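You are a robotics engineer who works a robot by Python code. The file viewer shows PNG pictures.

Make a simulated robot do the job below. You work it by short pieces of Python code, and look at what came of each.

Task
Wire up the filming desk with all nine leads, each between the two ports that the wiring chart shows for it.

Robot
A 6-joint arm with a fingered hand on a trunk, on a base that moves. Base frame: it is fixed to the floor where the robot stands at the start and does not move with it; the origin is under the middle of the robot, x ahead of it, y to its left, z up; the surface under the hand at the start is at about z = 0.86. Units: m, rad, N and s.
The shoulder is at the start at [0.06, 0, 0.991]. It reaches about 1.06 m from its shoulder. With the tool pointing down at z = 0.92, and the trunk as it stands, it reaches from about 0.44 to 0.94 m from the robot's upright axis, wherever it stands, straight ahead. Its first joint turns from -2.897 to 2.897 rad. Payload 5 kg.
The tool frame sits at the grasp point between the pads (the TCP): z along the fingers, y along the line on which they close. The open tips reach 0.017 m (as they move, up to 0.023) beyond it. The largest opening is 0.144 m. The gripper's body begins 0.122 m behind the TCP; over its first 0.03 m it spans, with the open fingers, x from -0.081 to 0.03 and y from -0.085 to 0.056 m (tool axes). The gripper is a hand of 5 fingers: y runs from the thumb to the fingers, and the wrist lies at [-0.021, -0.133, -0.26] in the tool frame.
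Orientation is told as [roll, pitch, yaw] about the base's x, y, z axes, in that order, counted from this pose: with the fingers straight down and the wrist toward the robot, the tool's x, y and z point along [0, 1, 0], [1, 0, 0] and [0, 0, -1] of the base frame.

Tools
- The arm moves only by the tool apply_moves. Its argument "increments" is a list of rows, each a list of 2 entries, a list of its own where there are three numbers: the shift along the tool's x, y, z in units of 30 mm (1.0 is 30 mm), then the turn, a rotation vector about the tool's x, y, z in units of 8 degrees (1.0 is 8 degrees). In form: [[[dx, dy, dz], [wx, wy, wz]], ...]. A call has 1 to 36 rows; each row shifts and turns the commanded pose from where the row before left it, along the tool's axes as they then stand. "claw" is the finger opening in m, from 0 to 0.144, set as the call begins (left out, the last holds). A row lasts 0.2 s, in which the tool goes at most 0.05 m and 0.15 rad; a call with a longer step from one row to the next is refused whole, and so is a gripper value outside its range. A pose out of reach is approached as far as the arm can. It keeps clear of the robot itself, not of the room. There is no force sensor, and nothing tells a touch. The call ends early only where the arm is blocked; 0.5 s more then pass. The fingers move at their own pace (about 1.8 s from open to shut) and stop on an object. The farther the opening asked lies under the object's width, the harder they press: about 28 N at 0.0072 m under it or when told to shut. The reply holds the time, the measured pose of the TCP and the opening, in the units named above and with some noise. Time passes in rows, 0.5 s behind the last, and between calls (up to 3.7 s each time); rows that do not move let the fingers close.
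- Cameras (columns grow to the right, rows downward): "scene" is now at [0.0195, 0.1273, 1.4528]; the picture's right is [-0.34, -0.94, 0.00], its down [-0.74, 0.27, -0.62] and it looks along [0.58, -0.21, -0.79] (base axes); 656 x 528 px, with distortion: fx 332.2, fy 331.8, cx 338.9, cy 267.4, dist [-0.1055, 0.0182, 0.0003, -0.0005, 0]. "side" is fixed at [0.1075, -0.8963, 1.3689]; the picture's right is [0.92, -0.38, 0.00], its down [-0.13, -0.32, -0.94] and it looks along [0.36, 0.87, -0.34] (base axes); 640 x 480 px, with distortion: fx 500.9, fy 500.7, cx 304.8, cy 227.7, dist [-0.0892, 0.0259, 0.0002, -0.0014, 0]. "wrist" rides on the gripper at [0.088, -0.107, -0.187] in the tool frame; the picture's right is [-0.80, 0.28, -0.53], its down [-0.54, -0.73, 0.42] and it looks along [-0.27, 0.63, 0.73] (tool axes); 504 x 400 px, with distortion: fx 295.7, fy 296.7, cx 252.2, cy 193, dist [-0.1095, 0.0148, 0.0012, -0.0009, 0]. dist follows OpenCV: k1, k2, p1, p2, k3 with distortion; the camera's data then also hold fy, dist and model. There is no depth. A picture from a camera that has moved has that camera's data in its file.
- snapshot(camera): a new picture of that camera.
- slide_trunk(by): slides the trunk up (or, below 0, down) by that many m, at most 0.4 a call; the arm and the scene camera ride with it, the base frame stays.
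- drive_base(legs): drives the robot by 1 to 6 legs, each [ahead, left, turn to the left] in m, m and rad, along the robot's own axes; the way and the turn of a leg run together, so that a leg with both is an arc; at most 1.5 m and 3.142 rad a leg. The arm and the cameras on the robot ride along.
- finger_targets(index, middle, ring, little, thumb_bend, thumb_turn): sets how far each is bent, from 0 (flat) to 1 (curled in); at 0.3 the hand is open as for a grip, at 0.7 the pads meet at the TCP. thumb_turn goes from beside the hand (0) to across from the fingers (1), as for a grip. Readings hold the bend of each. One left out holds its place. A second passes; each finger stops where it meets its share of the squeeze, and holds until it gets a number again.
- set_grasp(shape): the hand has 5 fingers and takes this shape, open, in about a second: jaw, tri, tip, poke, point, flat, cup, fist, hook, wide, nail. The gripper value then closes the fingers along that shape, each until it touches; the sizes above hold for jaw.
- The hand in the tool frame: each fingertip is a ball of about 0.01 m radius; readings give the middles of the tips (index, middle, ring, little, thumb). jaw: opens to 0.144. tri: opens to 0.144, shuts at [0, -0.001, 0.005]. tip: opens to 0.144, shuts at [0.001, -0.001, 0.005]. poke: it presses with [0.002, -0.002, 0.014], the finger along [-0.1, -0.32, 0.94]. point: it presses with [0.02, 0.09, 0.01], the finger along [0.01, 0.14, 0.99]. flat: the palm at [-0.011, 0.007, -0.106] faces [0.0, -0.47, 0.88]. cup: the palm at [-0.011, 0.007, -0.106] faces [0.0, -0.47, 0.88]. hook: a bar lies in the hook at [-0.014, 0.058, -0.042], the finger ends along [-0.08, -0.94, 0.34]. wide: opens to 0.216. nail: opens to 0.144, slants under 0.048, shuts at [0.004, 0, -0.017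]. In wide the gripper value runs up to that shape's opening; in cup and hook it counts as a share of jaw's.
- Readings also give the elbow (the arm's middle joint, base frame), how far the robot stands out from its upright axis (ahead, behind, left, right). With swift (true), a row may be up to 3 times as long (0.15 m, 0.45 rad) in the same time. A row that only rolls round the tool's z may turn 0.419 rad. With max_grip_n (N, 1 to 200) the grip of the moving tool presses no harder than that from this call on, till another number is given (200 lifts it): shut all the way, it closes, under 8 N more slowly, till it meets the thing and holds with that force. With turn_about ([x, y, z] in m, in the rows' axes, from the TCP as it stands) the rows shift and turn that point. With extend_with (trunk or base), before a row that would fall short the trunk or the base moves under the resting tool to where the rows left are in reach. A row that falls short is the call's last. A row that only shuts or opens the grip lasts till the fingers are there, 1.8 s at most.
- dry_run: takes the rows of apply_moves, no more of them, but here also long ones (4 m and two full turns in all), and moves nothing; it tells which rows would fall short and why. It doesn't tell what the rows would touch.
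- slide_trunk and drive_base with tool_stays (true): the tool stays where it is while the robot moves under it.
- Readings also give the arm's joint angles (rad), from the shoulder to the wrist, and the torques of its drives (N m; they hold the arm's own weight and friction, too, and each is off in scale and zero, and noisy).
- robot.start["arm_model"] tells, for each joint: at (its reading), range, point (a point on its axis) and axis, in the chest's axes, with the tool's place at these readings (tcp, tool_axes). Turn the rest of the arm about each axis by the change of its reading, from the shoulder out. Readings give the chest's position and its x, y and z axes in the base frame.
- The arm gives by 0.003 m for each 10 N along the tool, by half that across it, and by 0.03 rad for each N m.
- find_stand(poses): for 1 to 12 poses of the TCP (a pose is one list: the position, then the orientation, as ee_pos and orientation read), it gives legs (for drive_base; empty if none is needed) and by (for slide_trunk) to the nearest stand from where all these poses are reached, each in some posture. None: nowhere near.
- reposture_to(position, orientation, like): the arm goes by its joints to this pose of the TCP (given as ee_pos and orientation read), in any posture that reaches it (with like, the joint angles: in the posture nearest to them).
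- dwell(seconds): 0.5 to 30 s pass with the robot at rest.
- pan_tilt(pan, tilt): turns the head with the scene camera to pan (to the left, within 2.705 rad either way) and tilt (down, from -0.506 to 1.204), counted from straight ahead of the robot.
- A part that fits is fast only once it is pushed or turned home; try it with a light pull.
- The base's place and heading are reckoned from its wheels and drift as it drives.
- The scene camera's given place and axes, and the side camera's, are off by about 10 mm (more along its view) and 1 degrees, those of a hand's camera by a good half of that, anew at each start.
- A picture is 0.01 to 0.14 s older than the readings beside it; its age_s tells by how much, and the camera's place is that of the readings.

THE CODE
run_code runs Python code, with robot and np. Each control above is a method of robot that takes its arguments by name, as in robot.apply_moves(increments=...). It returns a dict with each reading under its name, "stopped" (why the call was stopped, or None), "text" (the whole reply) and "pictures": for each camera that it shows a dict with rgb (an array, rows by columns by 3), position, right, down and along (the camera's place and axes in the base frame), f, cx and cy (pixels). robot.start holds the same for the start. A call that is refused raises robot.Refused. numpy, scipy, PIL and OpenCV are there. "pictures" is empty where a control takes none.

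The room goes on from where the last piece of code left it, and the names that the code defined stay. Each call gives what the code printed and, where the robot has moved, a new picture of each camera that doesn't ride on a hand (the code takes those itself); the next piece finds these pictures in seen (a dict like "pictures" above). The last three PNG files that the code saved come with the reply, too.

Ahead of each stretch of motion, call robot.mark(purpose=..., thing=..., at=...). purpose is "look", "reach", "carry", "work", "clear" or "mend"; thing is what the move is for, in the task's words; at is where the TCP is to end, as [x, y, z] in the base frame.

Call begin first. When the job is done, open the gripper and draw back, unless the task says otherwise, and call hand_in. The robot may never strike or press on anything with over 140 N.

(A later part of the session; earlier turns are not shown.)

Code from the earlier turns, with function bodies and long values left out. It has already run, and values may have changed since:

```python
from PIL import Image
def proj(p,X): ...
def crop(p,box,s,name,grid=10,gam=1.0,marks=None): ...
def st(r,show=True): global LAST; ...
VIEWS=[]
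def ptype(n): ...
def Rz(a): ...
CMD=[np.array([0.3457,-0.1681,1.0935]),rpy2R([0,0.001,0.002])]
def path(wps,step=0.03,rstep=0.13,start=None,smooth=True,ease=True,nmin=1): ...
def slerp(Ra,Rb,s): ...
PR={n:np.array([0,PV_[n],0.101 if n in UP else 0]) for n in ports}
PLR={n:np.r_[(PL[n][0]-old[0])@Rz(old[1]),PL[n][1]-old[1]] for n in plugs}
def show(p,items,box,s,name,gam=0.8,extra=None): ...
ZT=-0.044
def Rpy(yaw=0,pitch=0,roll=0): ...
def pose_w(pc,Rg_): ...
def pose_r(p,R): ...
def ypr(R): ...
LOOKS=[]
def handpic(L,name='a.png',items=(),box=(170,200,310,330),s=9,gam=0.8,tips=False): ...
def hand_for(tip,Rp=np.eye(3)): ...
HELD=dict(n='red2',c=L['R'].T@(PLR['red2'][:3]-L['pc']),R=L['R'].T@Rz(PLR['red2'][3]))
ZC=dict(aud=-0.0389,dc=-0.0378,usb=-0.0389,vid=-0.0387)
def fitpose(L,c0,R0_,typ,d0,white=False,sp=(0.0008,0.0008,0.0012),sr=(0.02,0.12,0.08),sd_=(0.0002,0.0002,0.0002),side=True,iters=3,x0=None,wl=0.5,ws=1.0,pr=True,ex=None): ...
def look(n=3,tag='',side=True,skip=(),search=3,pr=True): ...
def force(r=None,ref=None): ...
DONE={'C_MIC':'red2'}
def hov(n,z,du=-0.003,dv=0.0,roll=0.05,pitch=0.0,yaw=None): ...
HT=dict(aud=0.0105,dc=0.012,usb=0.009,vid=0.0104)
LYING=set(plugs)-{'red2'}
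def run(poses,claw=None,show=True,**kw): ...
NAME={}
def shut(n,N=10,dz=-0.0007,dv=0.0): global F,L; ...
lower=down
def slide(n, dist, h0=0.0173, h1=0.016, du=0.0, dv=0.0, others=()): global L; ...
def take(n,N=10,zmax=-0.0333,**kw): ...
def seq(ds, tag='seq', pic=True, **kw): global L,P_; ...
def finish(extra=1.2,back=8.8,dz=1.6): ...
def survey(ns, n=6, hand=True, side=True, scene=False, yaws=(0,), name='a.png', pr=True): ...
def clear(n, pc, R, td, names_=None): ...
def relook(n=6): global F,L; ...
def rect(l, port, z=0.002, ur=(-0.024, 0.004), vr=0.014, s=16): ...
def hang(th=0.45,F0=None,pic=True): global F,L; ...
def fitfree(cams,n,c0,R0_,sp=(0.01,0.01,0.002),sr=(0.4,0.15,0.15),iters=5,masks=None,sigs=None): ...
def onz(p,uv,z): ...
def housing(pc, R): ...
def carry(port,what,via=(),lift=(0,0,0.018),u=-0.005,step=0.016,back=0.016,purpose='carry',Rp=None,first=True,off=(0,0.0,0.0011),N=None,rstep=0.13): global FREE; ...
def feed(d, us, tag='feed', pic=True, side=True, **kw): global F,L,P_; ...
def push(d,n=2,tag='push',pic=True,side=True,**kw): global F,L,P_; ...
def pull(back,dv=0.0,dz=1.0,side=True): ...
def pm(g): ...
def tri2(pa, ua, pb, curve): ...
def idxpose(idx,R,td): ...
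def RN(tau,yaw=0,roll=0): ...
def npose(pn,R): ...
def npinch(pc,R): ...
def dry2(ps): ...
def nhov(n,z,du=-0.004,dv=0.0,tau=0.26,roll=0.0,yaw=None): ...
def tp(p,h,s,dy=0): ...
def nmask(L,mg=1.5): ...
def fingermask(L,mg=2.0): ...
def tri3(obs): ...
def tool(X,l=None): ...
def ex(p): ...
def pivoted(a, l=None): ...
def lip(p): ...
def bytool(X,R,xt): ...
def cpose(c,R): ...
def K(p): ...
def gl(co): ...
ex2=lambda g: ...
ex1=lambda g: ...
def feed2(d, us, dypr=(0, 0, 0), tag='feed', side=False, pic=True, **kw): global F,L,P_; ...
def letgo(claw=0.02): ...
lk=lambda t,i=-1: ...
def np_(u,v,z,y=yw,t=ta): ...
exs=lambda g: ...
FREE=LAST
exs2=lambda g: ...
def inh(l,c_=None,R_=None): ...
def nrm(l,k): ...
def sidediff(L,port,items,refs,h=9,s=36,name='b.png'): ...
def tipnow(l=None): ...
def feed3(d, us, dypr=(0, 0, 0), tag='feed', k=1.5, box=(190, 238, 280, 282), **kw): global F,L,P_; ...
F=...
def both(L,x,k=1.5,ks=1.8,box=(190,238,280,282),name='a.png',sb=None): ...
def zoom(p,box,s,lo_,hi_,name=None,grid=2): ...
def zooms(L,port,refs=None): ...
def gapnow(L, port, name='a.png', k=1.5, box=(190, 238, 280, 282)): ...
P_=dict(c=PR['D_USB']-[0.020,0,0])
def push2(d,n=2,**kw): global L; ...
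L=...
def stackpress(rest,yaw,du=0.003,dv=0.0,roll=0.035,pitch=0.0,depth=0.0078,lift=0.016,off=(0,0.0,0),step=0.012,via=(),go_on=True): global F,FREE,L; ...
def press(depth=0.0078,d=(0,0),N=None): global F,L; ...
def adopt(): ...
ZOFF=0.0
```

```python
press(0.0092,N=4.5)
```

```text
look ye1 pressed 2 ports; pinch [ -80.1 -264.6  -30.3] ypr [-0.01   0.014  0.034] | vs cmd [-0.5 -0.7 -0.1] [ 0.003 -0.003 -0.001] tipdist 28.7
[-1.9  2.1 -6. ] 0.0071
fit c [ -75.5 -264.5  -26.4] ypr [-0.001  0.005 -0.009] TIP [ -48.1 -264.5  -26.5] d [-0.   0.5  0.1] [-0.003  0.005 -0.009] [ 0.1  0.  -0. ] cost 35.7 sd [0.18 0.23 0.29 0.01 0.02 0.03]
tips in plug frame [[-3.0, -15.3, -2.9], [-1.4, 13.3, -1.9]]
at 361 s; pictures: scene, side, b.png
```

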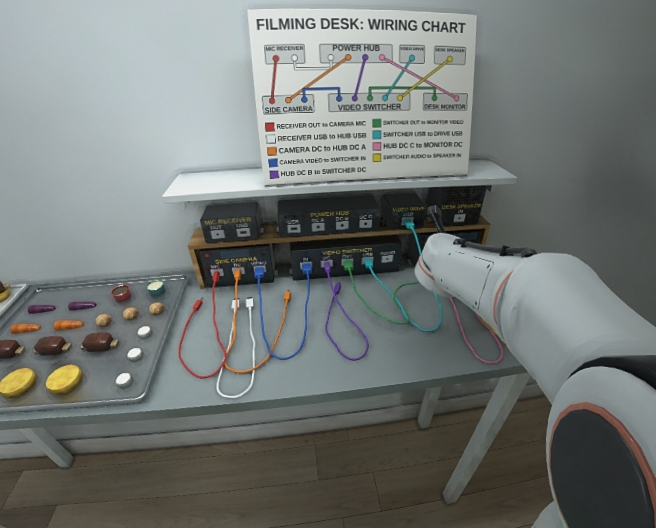

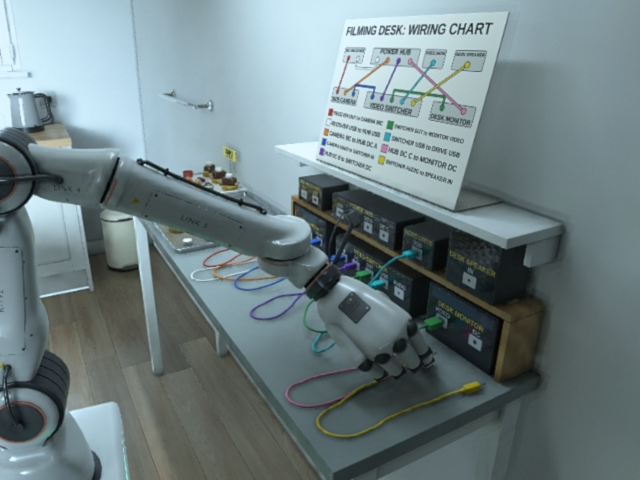

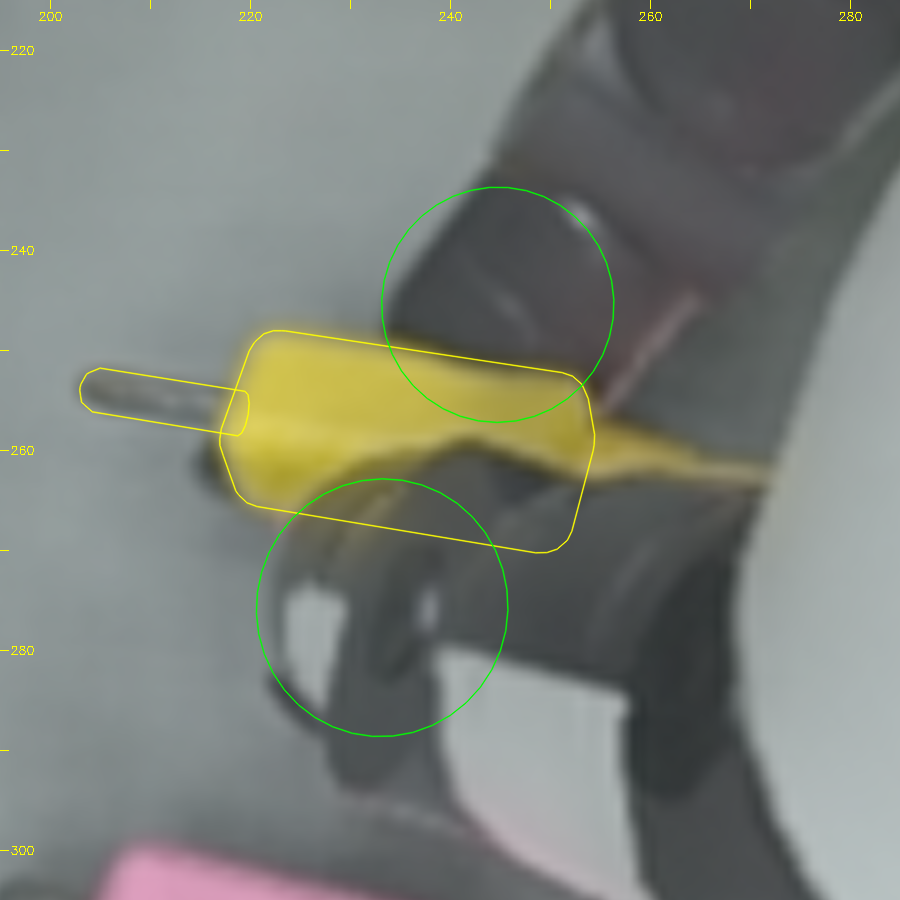

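```python
adopt()
cp,cR=pose_r(*CMD)
robot.mark(purpose='carry',thing='yellow lead to SWITCHER AUDIO',at=pose_w(*hand_for(PR['W_AUD']+[-0.005,0,0]))[0].tolist())
run([pose_w(cp+[0,0,z],cR) for z in(0.002,0.005)],show=False)
run([pose_w(cp+[0,0,z],cR) for z in(0.009,0.015)],claw=0.0,max_grip_n=16,show=False)
L=look(tag='ye1 lifted',n=4,skip=tuple(DONE));print(force(),LAST['gripper_width']);x=inh(L)
F=fitpose(L,x[0]-[0,0,0.001],x[1],'aud',HELD['d'],sp=(0.001,0.0004,0.0012),sr=(0.03,0.05,0.05),side=False,iters=5)
print('tips in plug frame',(((L['tips']-F['c'])@F['R'])*1000).round(1).tolist())
handpic(L,'a.png',items=[(F['c'],F['R'],'aud'),(PLR['pi2'][:3],Rz(PLR['pi2'][3]),'dc')],box=(195,215,285,305),s=10,gam=0.7,tips=True)
crop(L['side'],(390,330,470,390),16,'b.png',gam=0.6);
```

```text
in hand [4.5 0.3 3.9] [ 0.01  -0.009 -0.043]
look ye1 lifted 2 ports; pinch [ -78.6 -264.7  -16.2] ypr [-0.011  0.016  0.034] | vs cmd [ 1.  -0.8 -1. ] [ 0.001 -0.001 -0.001] tipdist 21.7
[ 0.7  0.1 -0.6] 0.0044
fit c [ -74.4 -264.6  -12. ] ypr [ 0.015  0.018 -0.027] TIP [ -47.  -264.1  -12.5] d [-0.4 -0.   1.4] [ 0.018  0.011 -0.018] [0. 0. 0.] cost 21.5 sd [0.28 0.32 0.57 0.02 0.03 0.04]
tips in plug frame [[-3.4, -10.9, -2.6], [-3.5, 10.8, -2.8]]
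at 363 s; pictures: scene, side, a.png, b.png
```

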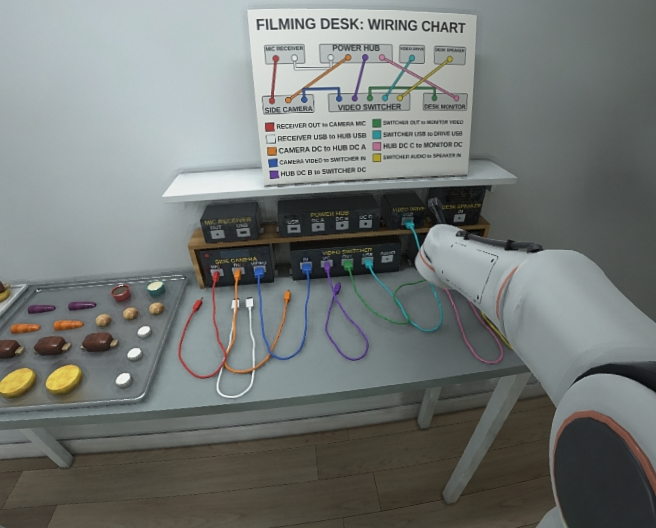

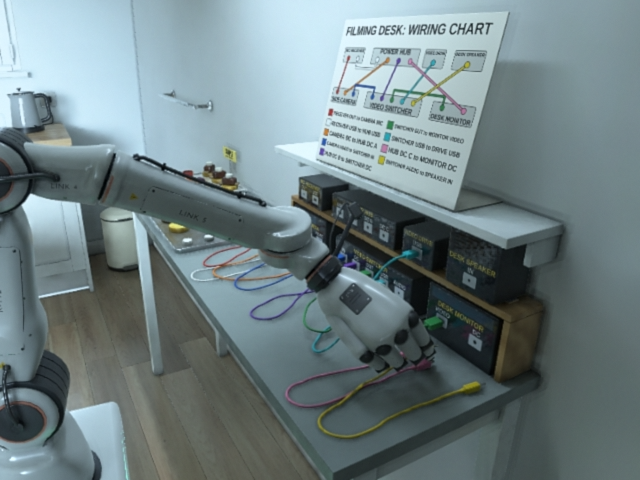

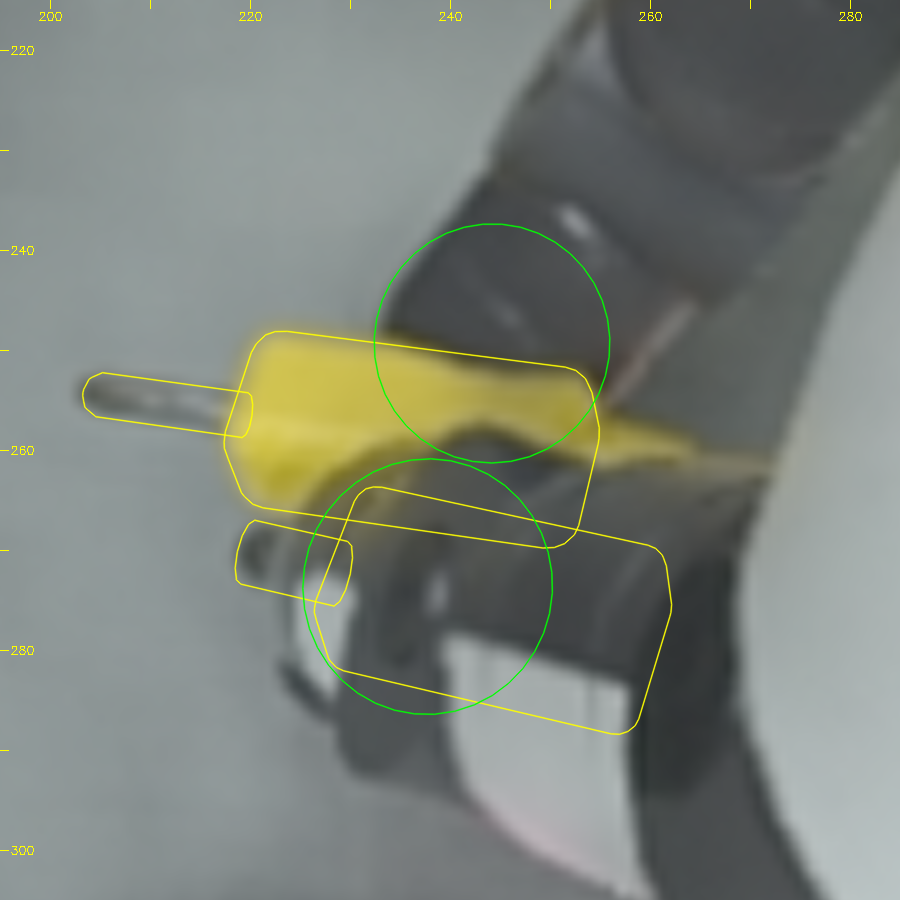

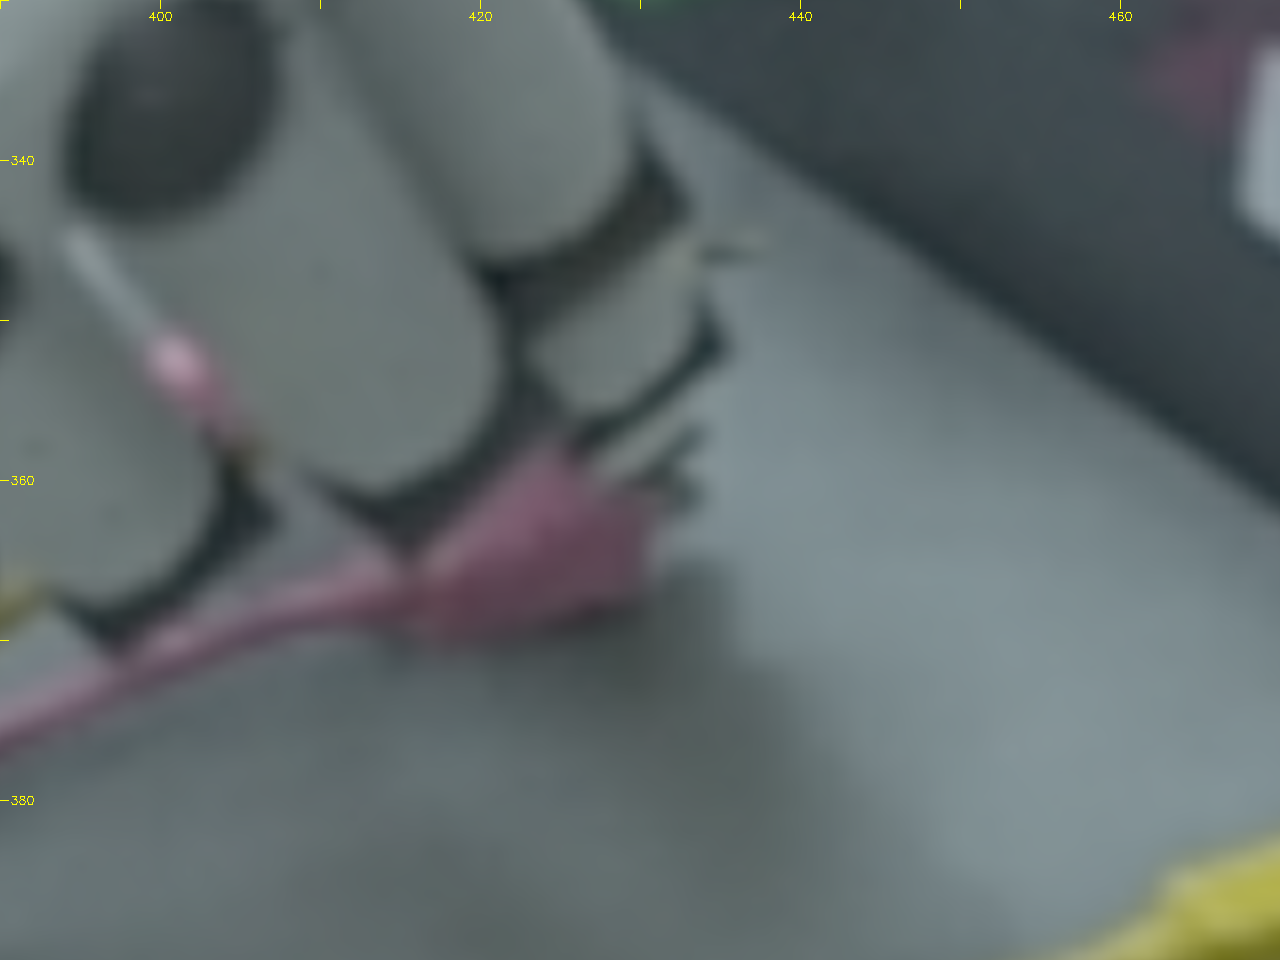

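```python
F['c']=F['c']-[0,0.0003,0.0005];adopt()
S=survey((),scene=True)
l2=lk('te2 pull')
crop(S['scene'],(350,210,480,345),8,'a.png',gam=0.7)
Image.fromarray(np.hstack([crop(p,(295,240,420,360),6,None,gam=0.7) for p in(l2['side'],S['side'])])).save('b.png')
```

```text
in hand [ 4.1 -0.   3.8] [ 0.027  0.002 -0.061]
at 363 s; pictures: a.png, b.png
```

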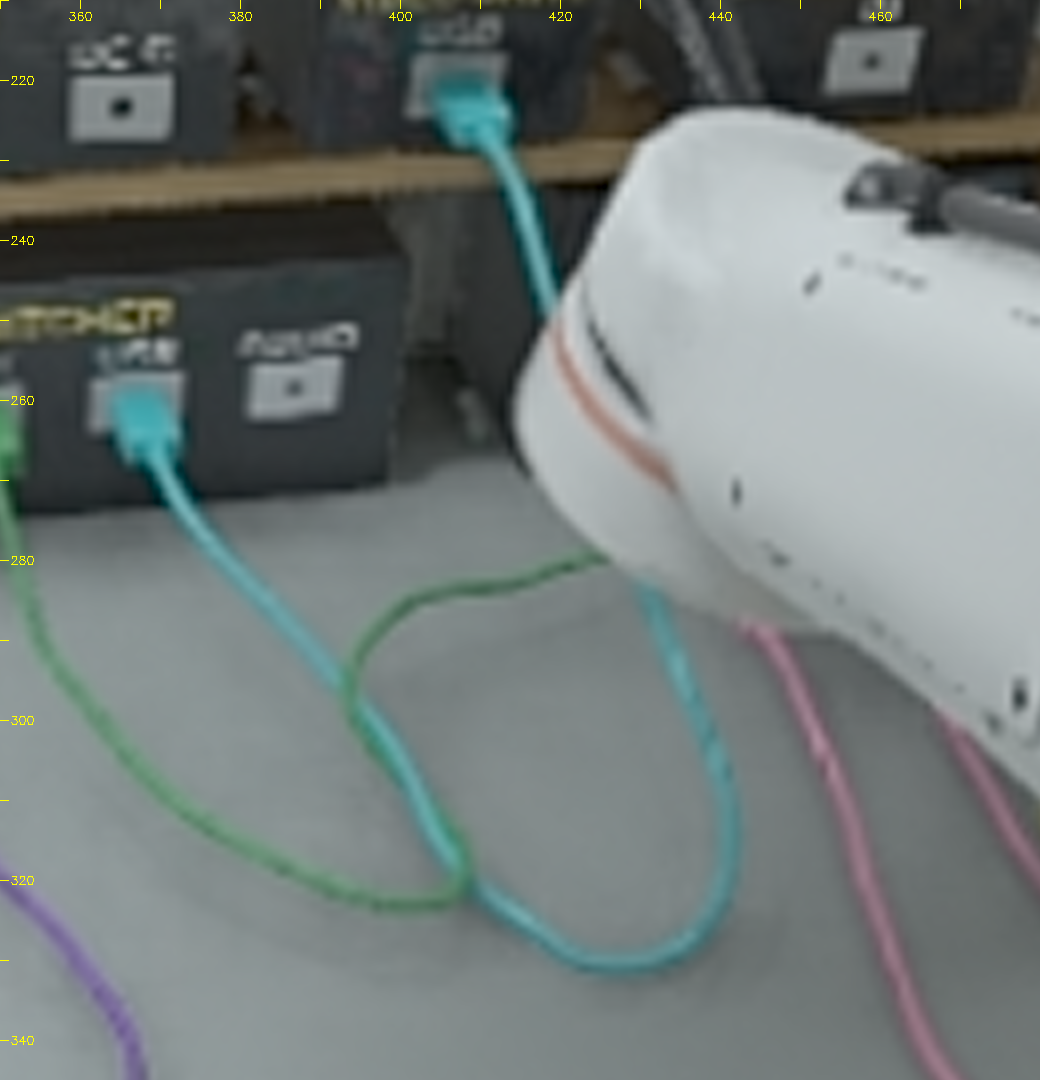

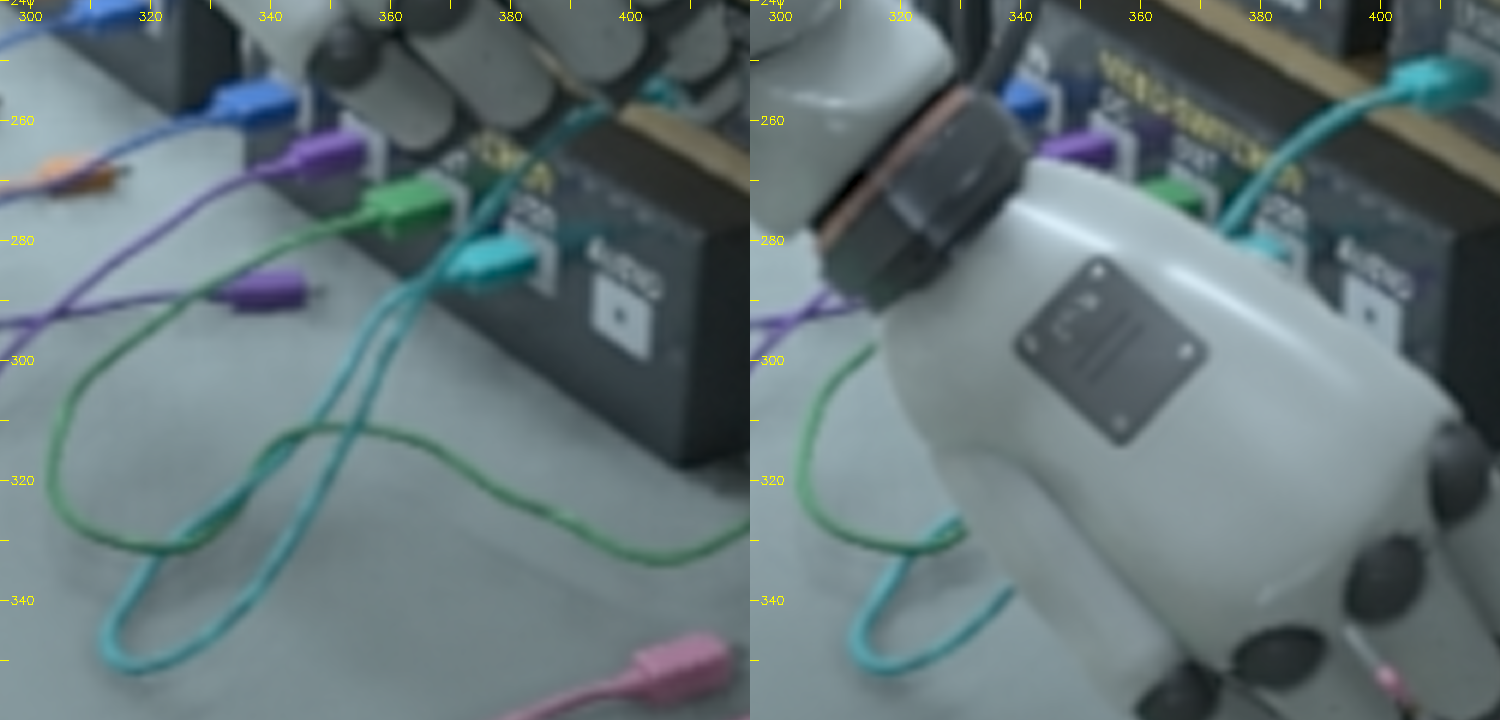

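```python
def tri4(pa,ua,pb,curve,zr=(-0.044,0.11)):
    X=np.array([onz(pa,np.array(ua,float),z) for z in np.arange(zr[0],zr[1],0.0005)]);uv=proj(pb,X);curve=np.array(curve,float)
    C=np.concatenate([np.linspace(a,b,30) for a,b in zip(curve[:-1],curve[1:])]);d=np.linalg.norm(uv[:,None]-C,axis=2).min(1);return (X[d.argmin()]*1000).round(0).tolist(),d.min().round(1)
cv_=[(402,254),(394,258),(386,264),(379,272),(371,282),(364,290),(358,302),(353,314),(346,328),(338,339),(328,348),(318,352),(313,347),(316,340),(322,331)]
for uv in((414,235),(418,248),(424,265),(432,285),(437,299),(441,312),(439,324),(428,330),(417,326)): print(uv,tri4(S['scene'],uv,l2['side'],cv_))
cv_=[(338,318),(343,312.5),(350,311),(360,311.7),(368,315),(378,322),(390,327),(398,332),(406,333.5),(414,331),(422,327)]
for uv in((394,297),(396,291),(402,285),(414,283),(425,280)): print(uv,tri4(S['scene'],uv,l2['side'],cv_,zr=(-0.044,0.01)))
```

```text
(414, 235) ([-57.0, -138.0, 96.0], np.float64(0.2))
(418, 248) ([-85.0, -140.0, 79.0], np.float64(0.2))
(424, 265) ([-117.0, -145.0, 56.0], np.float64(0.1))
(432, 285) ([-147.0, -157.0, 24.0], np.float64(0.2))
(437, 299) ([-167.0, -164.0, 2.0], np.float64(0.2))
(441, 312) ([-190.0, -167.0, -15.0], np.float64(0.1))
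(439, 324) ([-220.0, -151.0, -18.0], np.float64(0.1))
(428, 330) ([-209.0, -136.0, -44.0], np.float64(0.5))
(417, 326) ([-197.0, -116.0, -40.0], np.float64(0.0))
(394, 297) ([-122.0, -86.0, -21.0], np.float64(0.1))
(396, 291) ([-110.0, -93.0, -14.0], np.float64(0.0))
(402, 285) ([-89.0, -113.0, -15.0], np.float64(0.1))
(414, 283) ([-83.0, -144.0, -18.0], np.float64(0.0))
(425, 280) ([-82.0, -171.0, -13.0], np.float64(0.2))
at 363 s; pictures: none, as the robot has not moved
```

```python
def carry2(port,what,via,u=-0.005,step=0.02,back=0.012,Rp=np.eye(3),off=(0,0,0),N=None,rstep=0.13,purpose='carry',lift=None,frac=None):
    global FREE,L,F
    LYING.discard(HELD['n']);pc,Rh=hand_for(PR[port]+[u,0,0],Rp);c0=pose_r(*CMD);pc=pc+off
    robot.mark(purpose=purpose,thing=what,at=pose_w(pc,Rh)[0].tolist())
    fs=[] if lift is None else [pose_w(c0[0]+np.array(lift)*f,c0[1]) for f in(0.2,0.6)]
    mid=([] if lift is None else [(c0[0]+lift,c0[1])])+[(np.array(p),slerp(c0[1],Rh,(i+1)/(len(via)+1) if frac is None else frac[i])) for i,p in enumerate(via)]
    ps=fs+path([pose_w(*m) for m in mid]+[pose_w(pc-[back,0,0],Rh)],step=step,rstep=rstep,start=fs[-1] if fs else CMD)
    ps+=[pose_w(pc-[back*f,0,0],Rh) for f in(0.6,0.25,0)]
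    hg=min(housing(*pose_r(*p)) for p in ps);print('rows',len(ps),'camera gap',hg);assert hg>2
    kw={} if N is None else dict(claw=0.0,max_grip_n=N)
    for i in range(0,len(ps),36): run(ps[i:i+36],show=False,**kw)
    FREE=LAST;check(port)
def check(port,n=5,tag='pre',k=1.2,ks=1.5):
    global L,F,P_
    L=look(tag=HELD['n']+' '+tag,n=n,skip=tuple(DONE)+(port,));print(list(VIEWS[L['i']]['ob']),LAST['gripper_width'],LAST['fingertips'][0],LAST['fingertips'][4],force())
    x=inh(L);F=fitpose(L,x[0],x[1],x[2],HELD['d'],white=HELD['n'][:2]=='wh',sp=(0.001,0.0004,0.001),sr=(0.025,0.05,0.05),sd_=(0.0001,)*3,side=False,wl=0.3,iters=4);P_=F
    print('tip by calibration',((tipnow()-PR[port])*1000).round(1),'by picture',((F['tip']-PR[port])*1000).round(1))
    both(L,(F['c'],F['R'],x[2]),k=k,ks=ks,box=(185,232,275,282),sb=tuple(np.tile(proj(L['side'],PR[port])[0],2)+[-24,-9,8,9]))
CUR=('ye1','W_AUD')
carry2('W_AUD','yellow lead to SWITCHER AUDIO',via=((-0.092,-0.258,0.02),(-0.145,-0.20,0.06),(-0.150,-0.11,0.064),(-0.115,-0.064,0.05),(-0.068,-0.068,0.026)),Rp=Rpy(-0.01,0,-0.03),N=18,off=(0,0.001,0.0009),step=0.024)
```

```text
rows 23 camera gap 42.3
look ye1 pre 2 ports; pinch [-35.9 -99.3  -3.1] ypr [-0.036 -0.005  0.033] | vs cmd [ 0.7 -0.8 -0.2] [ 0.001 -0.004  0.002] tipdist 22.4
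['H_C', 'S_IN'] 0.0012 [0.0025, 0.0104, 0.0061] [0.0003, -0.0118, 0.0038] [0. 0. 0.]
fit c [-31.3 -99.1   0.4] ypr [ 0.024  0.056 -0.046] TIP [ -3.9 -98.5  -1.2] d [ 0.7  0.4 -0.2] [ 0.036  0.059 -0.018] [ 0. -0. -0.] cost 27.9 sd [0.26 0.31 0.52 0.01 0.03 0.03]
tip by calibration [-4.4  0.2  0.8] by picture [-3.9  1.5 -1.2]
at 368 s; pictures: scene, side, a.png
```

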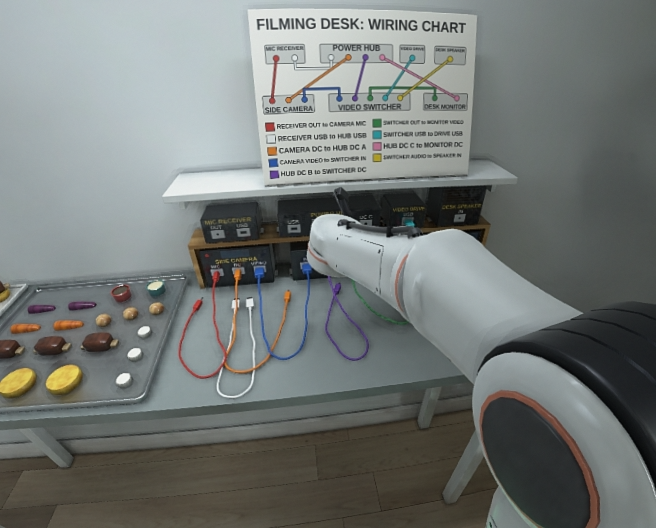

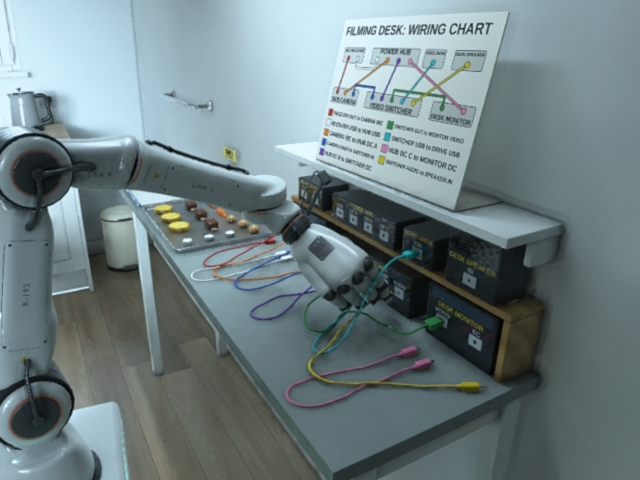

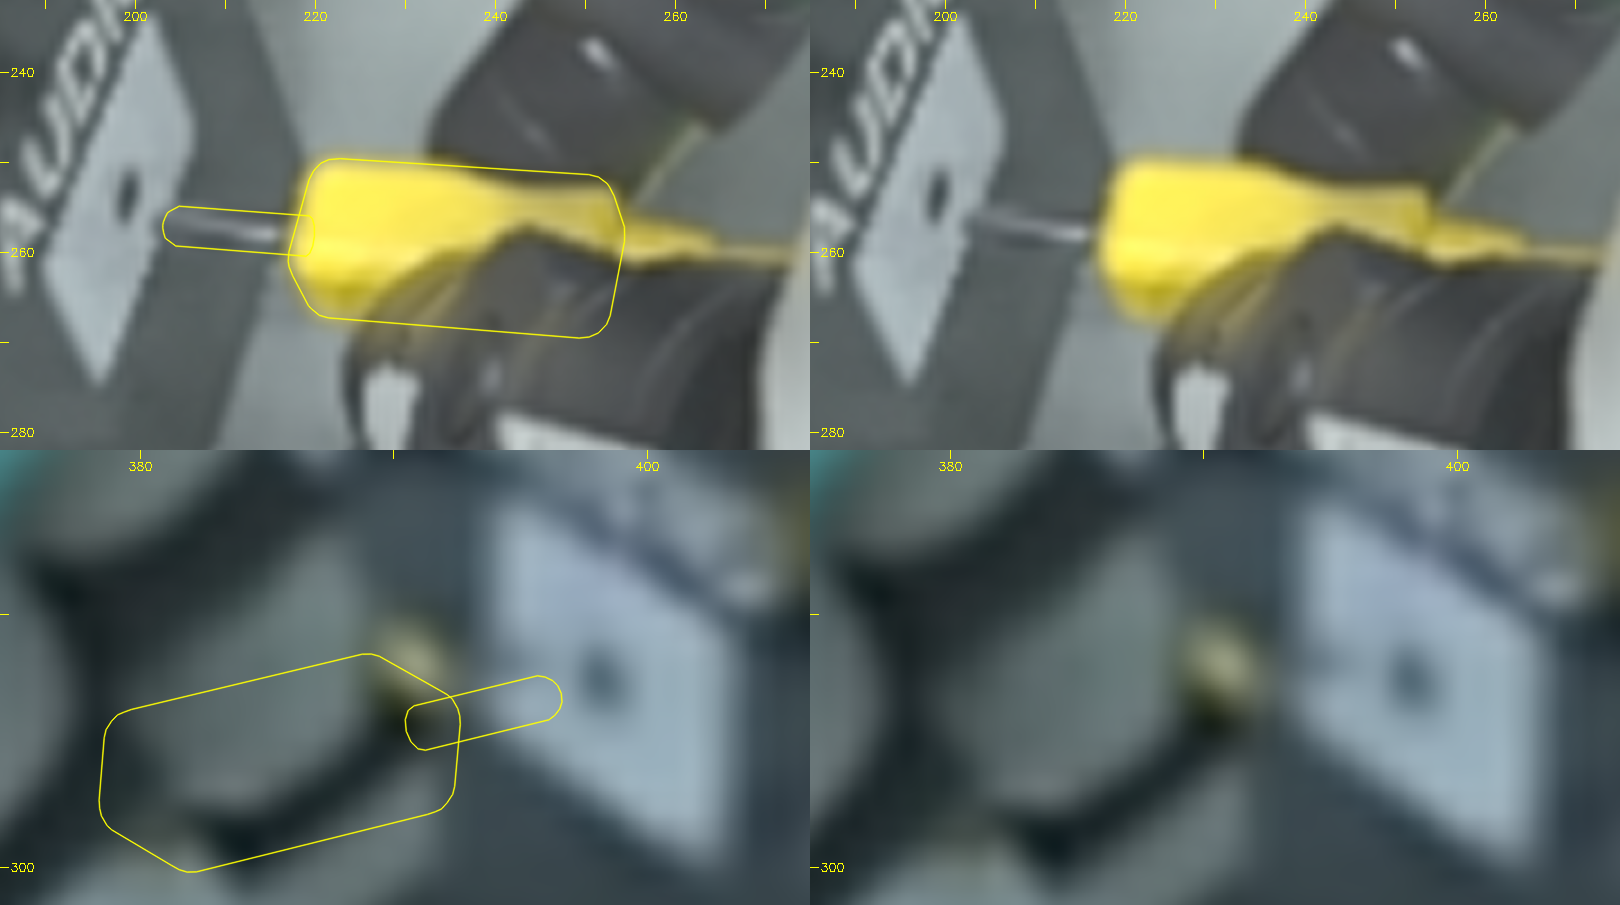

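```python
import inspect
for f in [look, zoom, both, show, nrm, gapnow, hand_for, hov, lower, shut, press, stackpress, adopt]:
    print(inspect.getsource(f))
L=look(tag='ye1 pre2',n=8,skip=tuple(DONE)+('W_AUD',))
zooms(L,'W_AUD')
print(((tipnow()-PR['W_AUD'])*1000).round(1))
both(L,(F['c'],F['R'],'aud'),k=1.2,ks=1.5,box=(185,232,275,282),sb=tuple(np.tile(proj(L['side'],PR['W_AUD'])[0],2)+[-24,-9,8,9]))
```

```text
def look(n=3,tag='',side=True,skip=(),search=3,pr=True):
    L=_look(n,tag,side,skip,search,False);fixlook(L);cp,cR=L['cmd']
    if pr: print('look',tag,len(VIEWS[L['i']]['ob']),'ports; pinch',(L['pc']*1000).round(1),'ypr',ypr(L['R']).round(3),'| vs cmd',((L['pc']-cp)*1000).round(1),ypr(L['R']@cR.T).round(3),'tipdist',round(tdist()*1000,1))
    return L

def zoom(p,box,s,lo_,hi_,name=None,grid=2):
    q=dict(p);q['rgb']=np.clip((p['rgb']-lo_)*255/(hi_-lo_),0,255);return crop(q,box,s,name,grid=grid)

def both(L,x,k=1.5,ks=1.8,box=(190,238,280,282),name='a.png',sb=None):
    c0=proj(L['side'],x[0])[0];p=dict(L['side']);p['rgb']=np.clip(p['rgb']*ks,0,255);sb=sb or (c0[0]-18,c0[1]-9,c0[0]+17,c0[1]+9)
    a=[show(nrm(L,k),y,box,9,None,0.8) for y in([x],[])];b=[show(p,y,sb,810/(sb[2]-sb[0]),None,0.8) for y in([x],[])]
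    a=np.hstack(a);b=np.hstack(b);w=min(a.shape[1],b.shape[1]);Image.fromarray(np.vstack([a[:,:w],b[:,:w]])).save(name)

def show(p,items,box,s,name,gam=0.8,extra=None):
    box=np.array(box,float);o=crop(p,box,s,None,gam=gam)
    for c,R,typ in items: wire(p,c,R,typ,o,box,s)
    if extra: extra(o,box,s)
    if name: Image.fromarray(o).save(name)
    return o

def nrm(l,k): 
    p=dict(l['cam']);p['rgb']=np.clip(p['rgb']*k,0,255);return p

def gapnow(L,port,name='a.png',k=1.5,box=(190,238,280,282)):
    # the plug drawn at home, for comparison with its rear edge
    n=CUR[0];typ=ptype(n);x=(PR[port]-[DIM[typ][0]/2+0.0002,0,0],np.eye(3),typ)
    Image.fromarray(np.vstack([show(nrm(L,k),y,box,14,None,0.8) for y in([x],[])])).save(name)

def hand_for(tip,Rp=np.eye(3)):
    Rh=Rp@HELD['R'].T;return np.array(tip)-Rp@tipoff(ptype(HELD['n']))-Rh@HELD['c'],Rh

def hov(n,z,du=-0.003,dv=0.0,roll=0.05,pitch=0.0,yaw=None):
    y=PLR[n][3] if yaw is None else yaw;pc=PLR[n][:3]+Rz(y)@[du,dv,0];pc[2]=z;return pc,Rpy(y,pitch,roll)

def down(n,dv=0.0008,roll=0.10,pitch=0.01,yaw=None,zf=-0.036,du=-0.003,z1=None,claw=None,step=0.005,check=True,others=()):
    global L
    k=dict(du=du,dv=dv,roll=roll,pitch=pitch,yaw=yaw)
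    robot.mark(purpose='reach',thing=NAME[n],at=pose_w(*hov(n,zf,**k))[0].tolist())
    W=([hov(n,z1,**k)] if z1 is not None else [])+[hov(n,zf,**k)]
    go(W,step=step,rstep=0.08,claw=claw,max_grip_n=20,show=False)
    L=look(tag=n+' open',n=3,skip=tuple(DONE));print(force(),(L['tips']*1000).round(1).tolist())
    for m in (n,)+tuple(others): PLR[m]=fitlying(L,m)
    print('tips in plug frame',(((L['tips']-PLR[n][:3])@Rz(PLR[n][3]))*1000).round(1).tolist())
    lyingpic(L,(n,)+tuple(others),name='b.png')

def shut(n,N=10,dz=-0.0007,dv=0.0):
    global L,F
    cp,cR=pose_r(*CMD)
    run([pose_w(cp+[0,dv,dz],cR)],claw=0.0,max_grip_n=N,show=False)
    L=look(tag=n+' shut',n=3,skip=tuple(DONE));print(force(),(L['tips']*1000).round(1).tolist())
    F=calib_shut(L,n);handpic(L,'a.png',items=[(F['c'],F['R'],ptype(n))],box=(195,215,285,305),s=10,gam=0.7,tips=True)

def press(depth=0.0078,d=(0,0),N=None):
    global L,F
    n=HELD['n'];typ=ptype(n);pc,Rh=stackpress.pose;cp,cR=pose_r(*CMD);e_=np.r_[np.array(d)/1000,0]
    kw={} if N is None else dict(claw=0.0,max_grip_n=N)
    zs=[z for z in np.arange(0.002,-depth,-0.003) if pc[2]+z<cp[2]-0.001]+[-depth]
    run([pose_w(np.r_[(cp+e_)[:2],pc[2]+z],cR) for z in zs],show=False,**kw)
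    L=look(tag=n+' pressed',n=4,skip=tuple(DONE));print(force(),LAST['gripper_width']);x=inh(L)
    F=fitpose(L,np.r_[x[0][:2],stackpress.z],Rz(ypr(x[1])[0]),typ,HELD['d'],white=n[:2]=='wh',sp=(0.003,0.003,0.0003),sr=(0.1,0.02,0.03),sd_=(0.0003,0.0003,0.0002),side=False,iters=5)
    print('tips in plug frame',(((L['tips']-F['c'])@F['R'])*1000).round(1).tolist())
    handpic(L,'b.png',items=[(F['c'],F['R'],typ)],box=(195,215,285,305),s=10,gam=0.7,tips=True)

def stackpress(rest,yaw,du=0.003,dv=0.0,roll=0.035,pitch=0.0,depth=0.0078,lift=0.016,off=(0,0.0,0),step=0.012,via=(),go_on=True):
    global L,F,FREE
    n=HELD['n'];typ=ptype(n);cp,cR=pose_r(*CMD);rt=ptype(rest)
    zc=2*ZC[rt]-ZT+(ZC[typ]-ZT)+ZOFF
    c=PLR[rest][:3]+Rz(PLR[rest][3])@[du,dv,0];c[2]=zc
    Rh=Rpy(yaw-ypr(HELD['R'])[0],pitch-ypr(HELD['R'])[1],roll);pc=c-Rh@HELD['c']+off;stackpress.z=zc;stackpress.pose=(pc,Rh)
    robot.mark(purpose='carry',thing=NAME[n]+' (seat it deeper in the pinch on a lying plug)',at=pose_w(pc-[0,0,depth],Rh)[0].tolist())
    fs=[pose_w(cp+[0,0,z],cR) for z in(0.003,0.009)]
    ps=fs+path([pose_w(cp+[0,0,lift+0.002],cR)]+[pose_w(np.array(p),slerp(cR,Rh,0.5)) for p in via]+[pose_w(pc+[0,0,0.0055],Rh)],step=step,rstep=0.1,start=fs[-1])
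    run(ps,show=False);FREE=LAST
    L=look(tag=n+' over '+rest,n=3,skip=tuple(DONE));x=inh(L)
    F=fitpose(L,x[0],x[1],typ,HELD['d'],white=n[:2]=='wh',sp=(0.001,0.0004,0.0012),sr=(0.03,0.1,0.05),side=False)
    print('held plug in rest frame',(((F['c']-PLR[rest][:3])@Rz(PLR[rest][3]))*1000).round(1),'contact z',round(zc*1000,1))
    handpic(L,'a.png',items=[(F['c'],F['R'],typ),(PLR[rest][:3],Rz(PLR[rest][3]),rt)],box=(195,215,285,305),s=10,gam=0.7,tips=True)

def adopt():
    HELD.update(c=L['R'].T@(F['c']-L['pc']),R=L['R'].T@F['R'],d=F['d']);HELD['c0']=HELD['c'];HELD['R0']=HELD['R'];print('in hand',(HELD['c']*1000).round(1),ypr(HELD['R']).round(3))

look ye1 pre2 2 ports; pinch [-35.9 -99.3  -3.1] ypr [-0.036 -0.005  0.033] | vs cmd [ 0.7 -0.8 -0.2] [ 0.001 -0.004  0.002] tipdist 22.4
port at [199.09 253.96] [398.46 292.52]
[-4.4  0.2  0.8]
at 368 s; pictures: b.png, a.png
```

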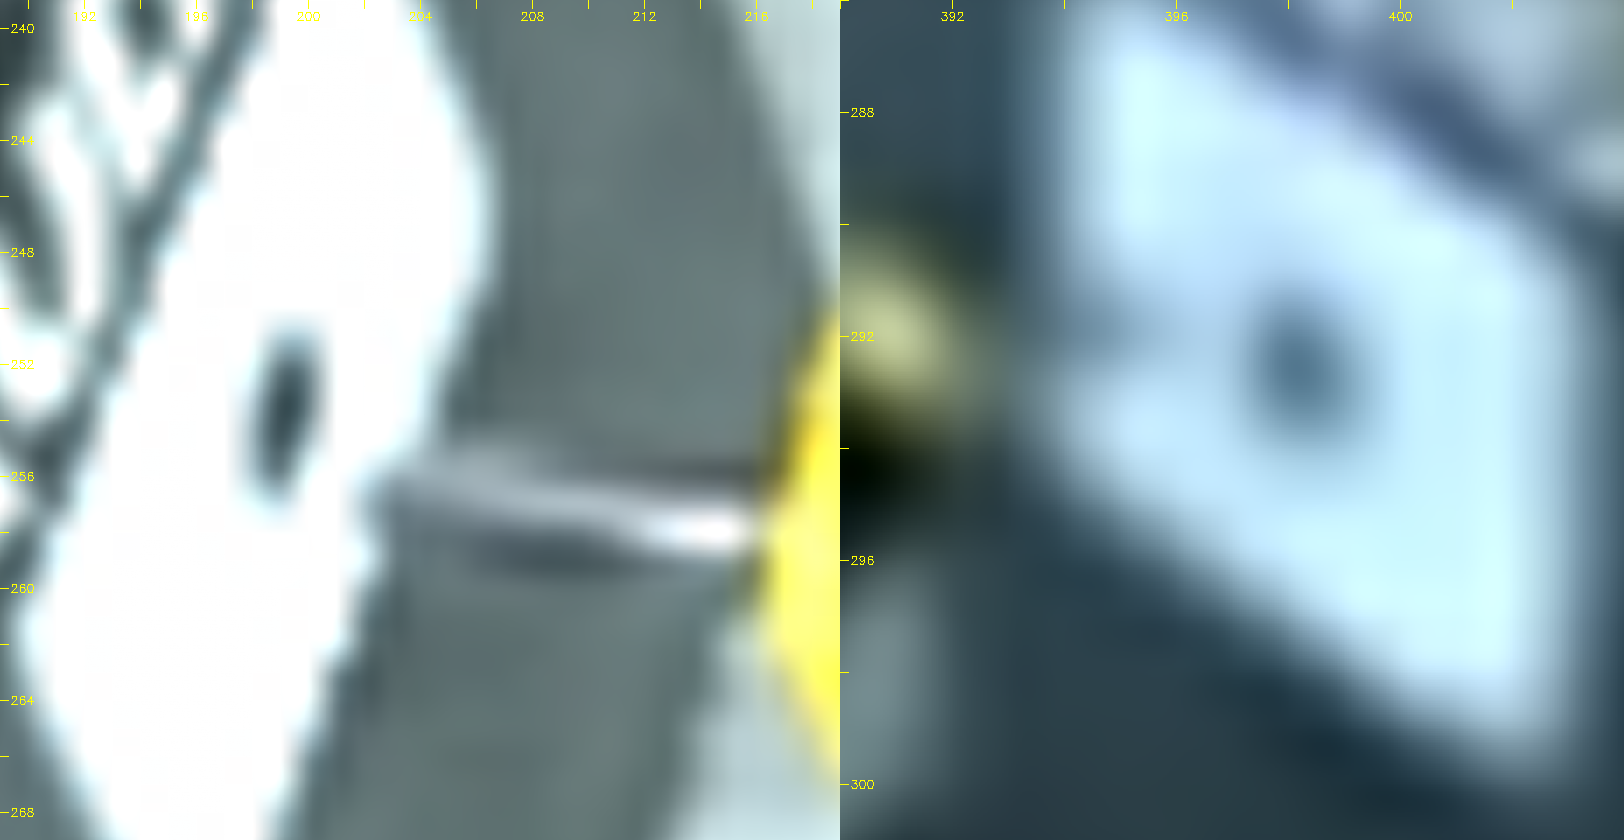

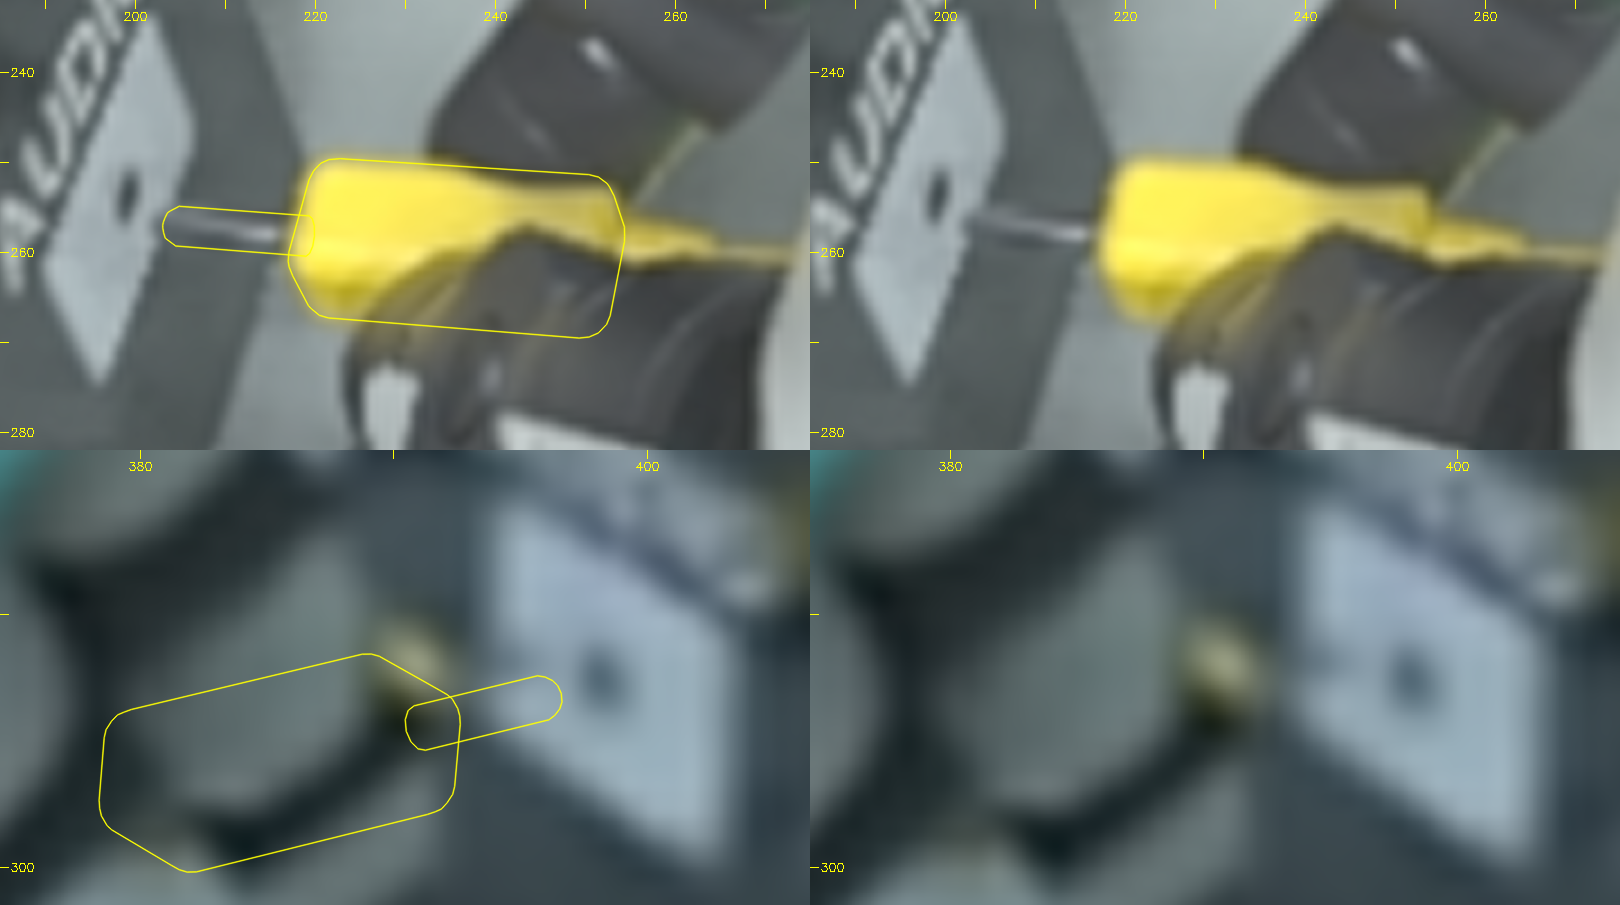

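```python
print([(i,l['tag']) for i,l in enumerate(LOOKS)][-25:])
Ls=[look(tag='ye1 pre3',n=12,skip=tuple(DONE)+('W_AUD',)) for _ in range(2)]
L=Ls[-1]
L['side']['rgb']=np.mean([l['side']['rgb'] for l in Ls+[lk('ye1 pre2'),lk('ye1 pre')]],0)
refs=[l for l in LOOKS if l['tag'] in('ye1 hover','ye1 open','ye1 shut','ye1 pressed')]
print(len(refs))
sidediff(L,'W_AUD',[],refs)
```

```text
[(198, 'te2 feed'), (199, 'te2 feed'), (200, 'te2 swung'), (201, 'te2 backed'), (202, 'te2 backed'), (203, 'te2 feed'), (204, 'te2 feed'), (205, 'te2 feed'), (206, 'te2 feed'), (207, 'te2 feed'), (208, 'te2 push'), (209, 'te2 push'), (210, 'te2 push'), (211, 'te2 pull'), (212, 'ye1 hover'), (213, 'survey'), (214, 'ye1 open'), (215, 'ye1 shut'), (216, 'ye1 over pi2'), (217, 'ye1 pressed'), (218, 'ye1 pressed'), (219, 'ye1 lifted'), (220, 'survey'), (221, 'ye1 pre'), (222, 'ye1 pre2')]
look ye1 pre3 2 ports; pinch [-35.9 -99.3  -3.1] ypr [-0.036 -0.005  0.033] | vs cmd [ 0.7 -0.8 -0.2] [ 0.001 -0.004  0.002] tipdist 22.4
look ye1 pre3 2 ports; pinch [-35.9 -99.3  -3.1] ypr [-0.036 -0.005  0.033] | vs cmd [ 0.7 -0.8 -0.2] [ 0.001 -0.004  0.002] tipdist 22.4
5
at 368 s; pictures: b.png
```

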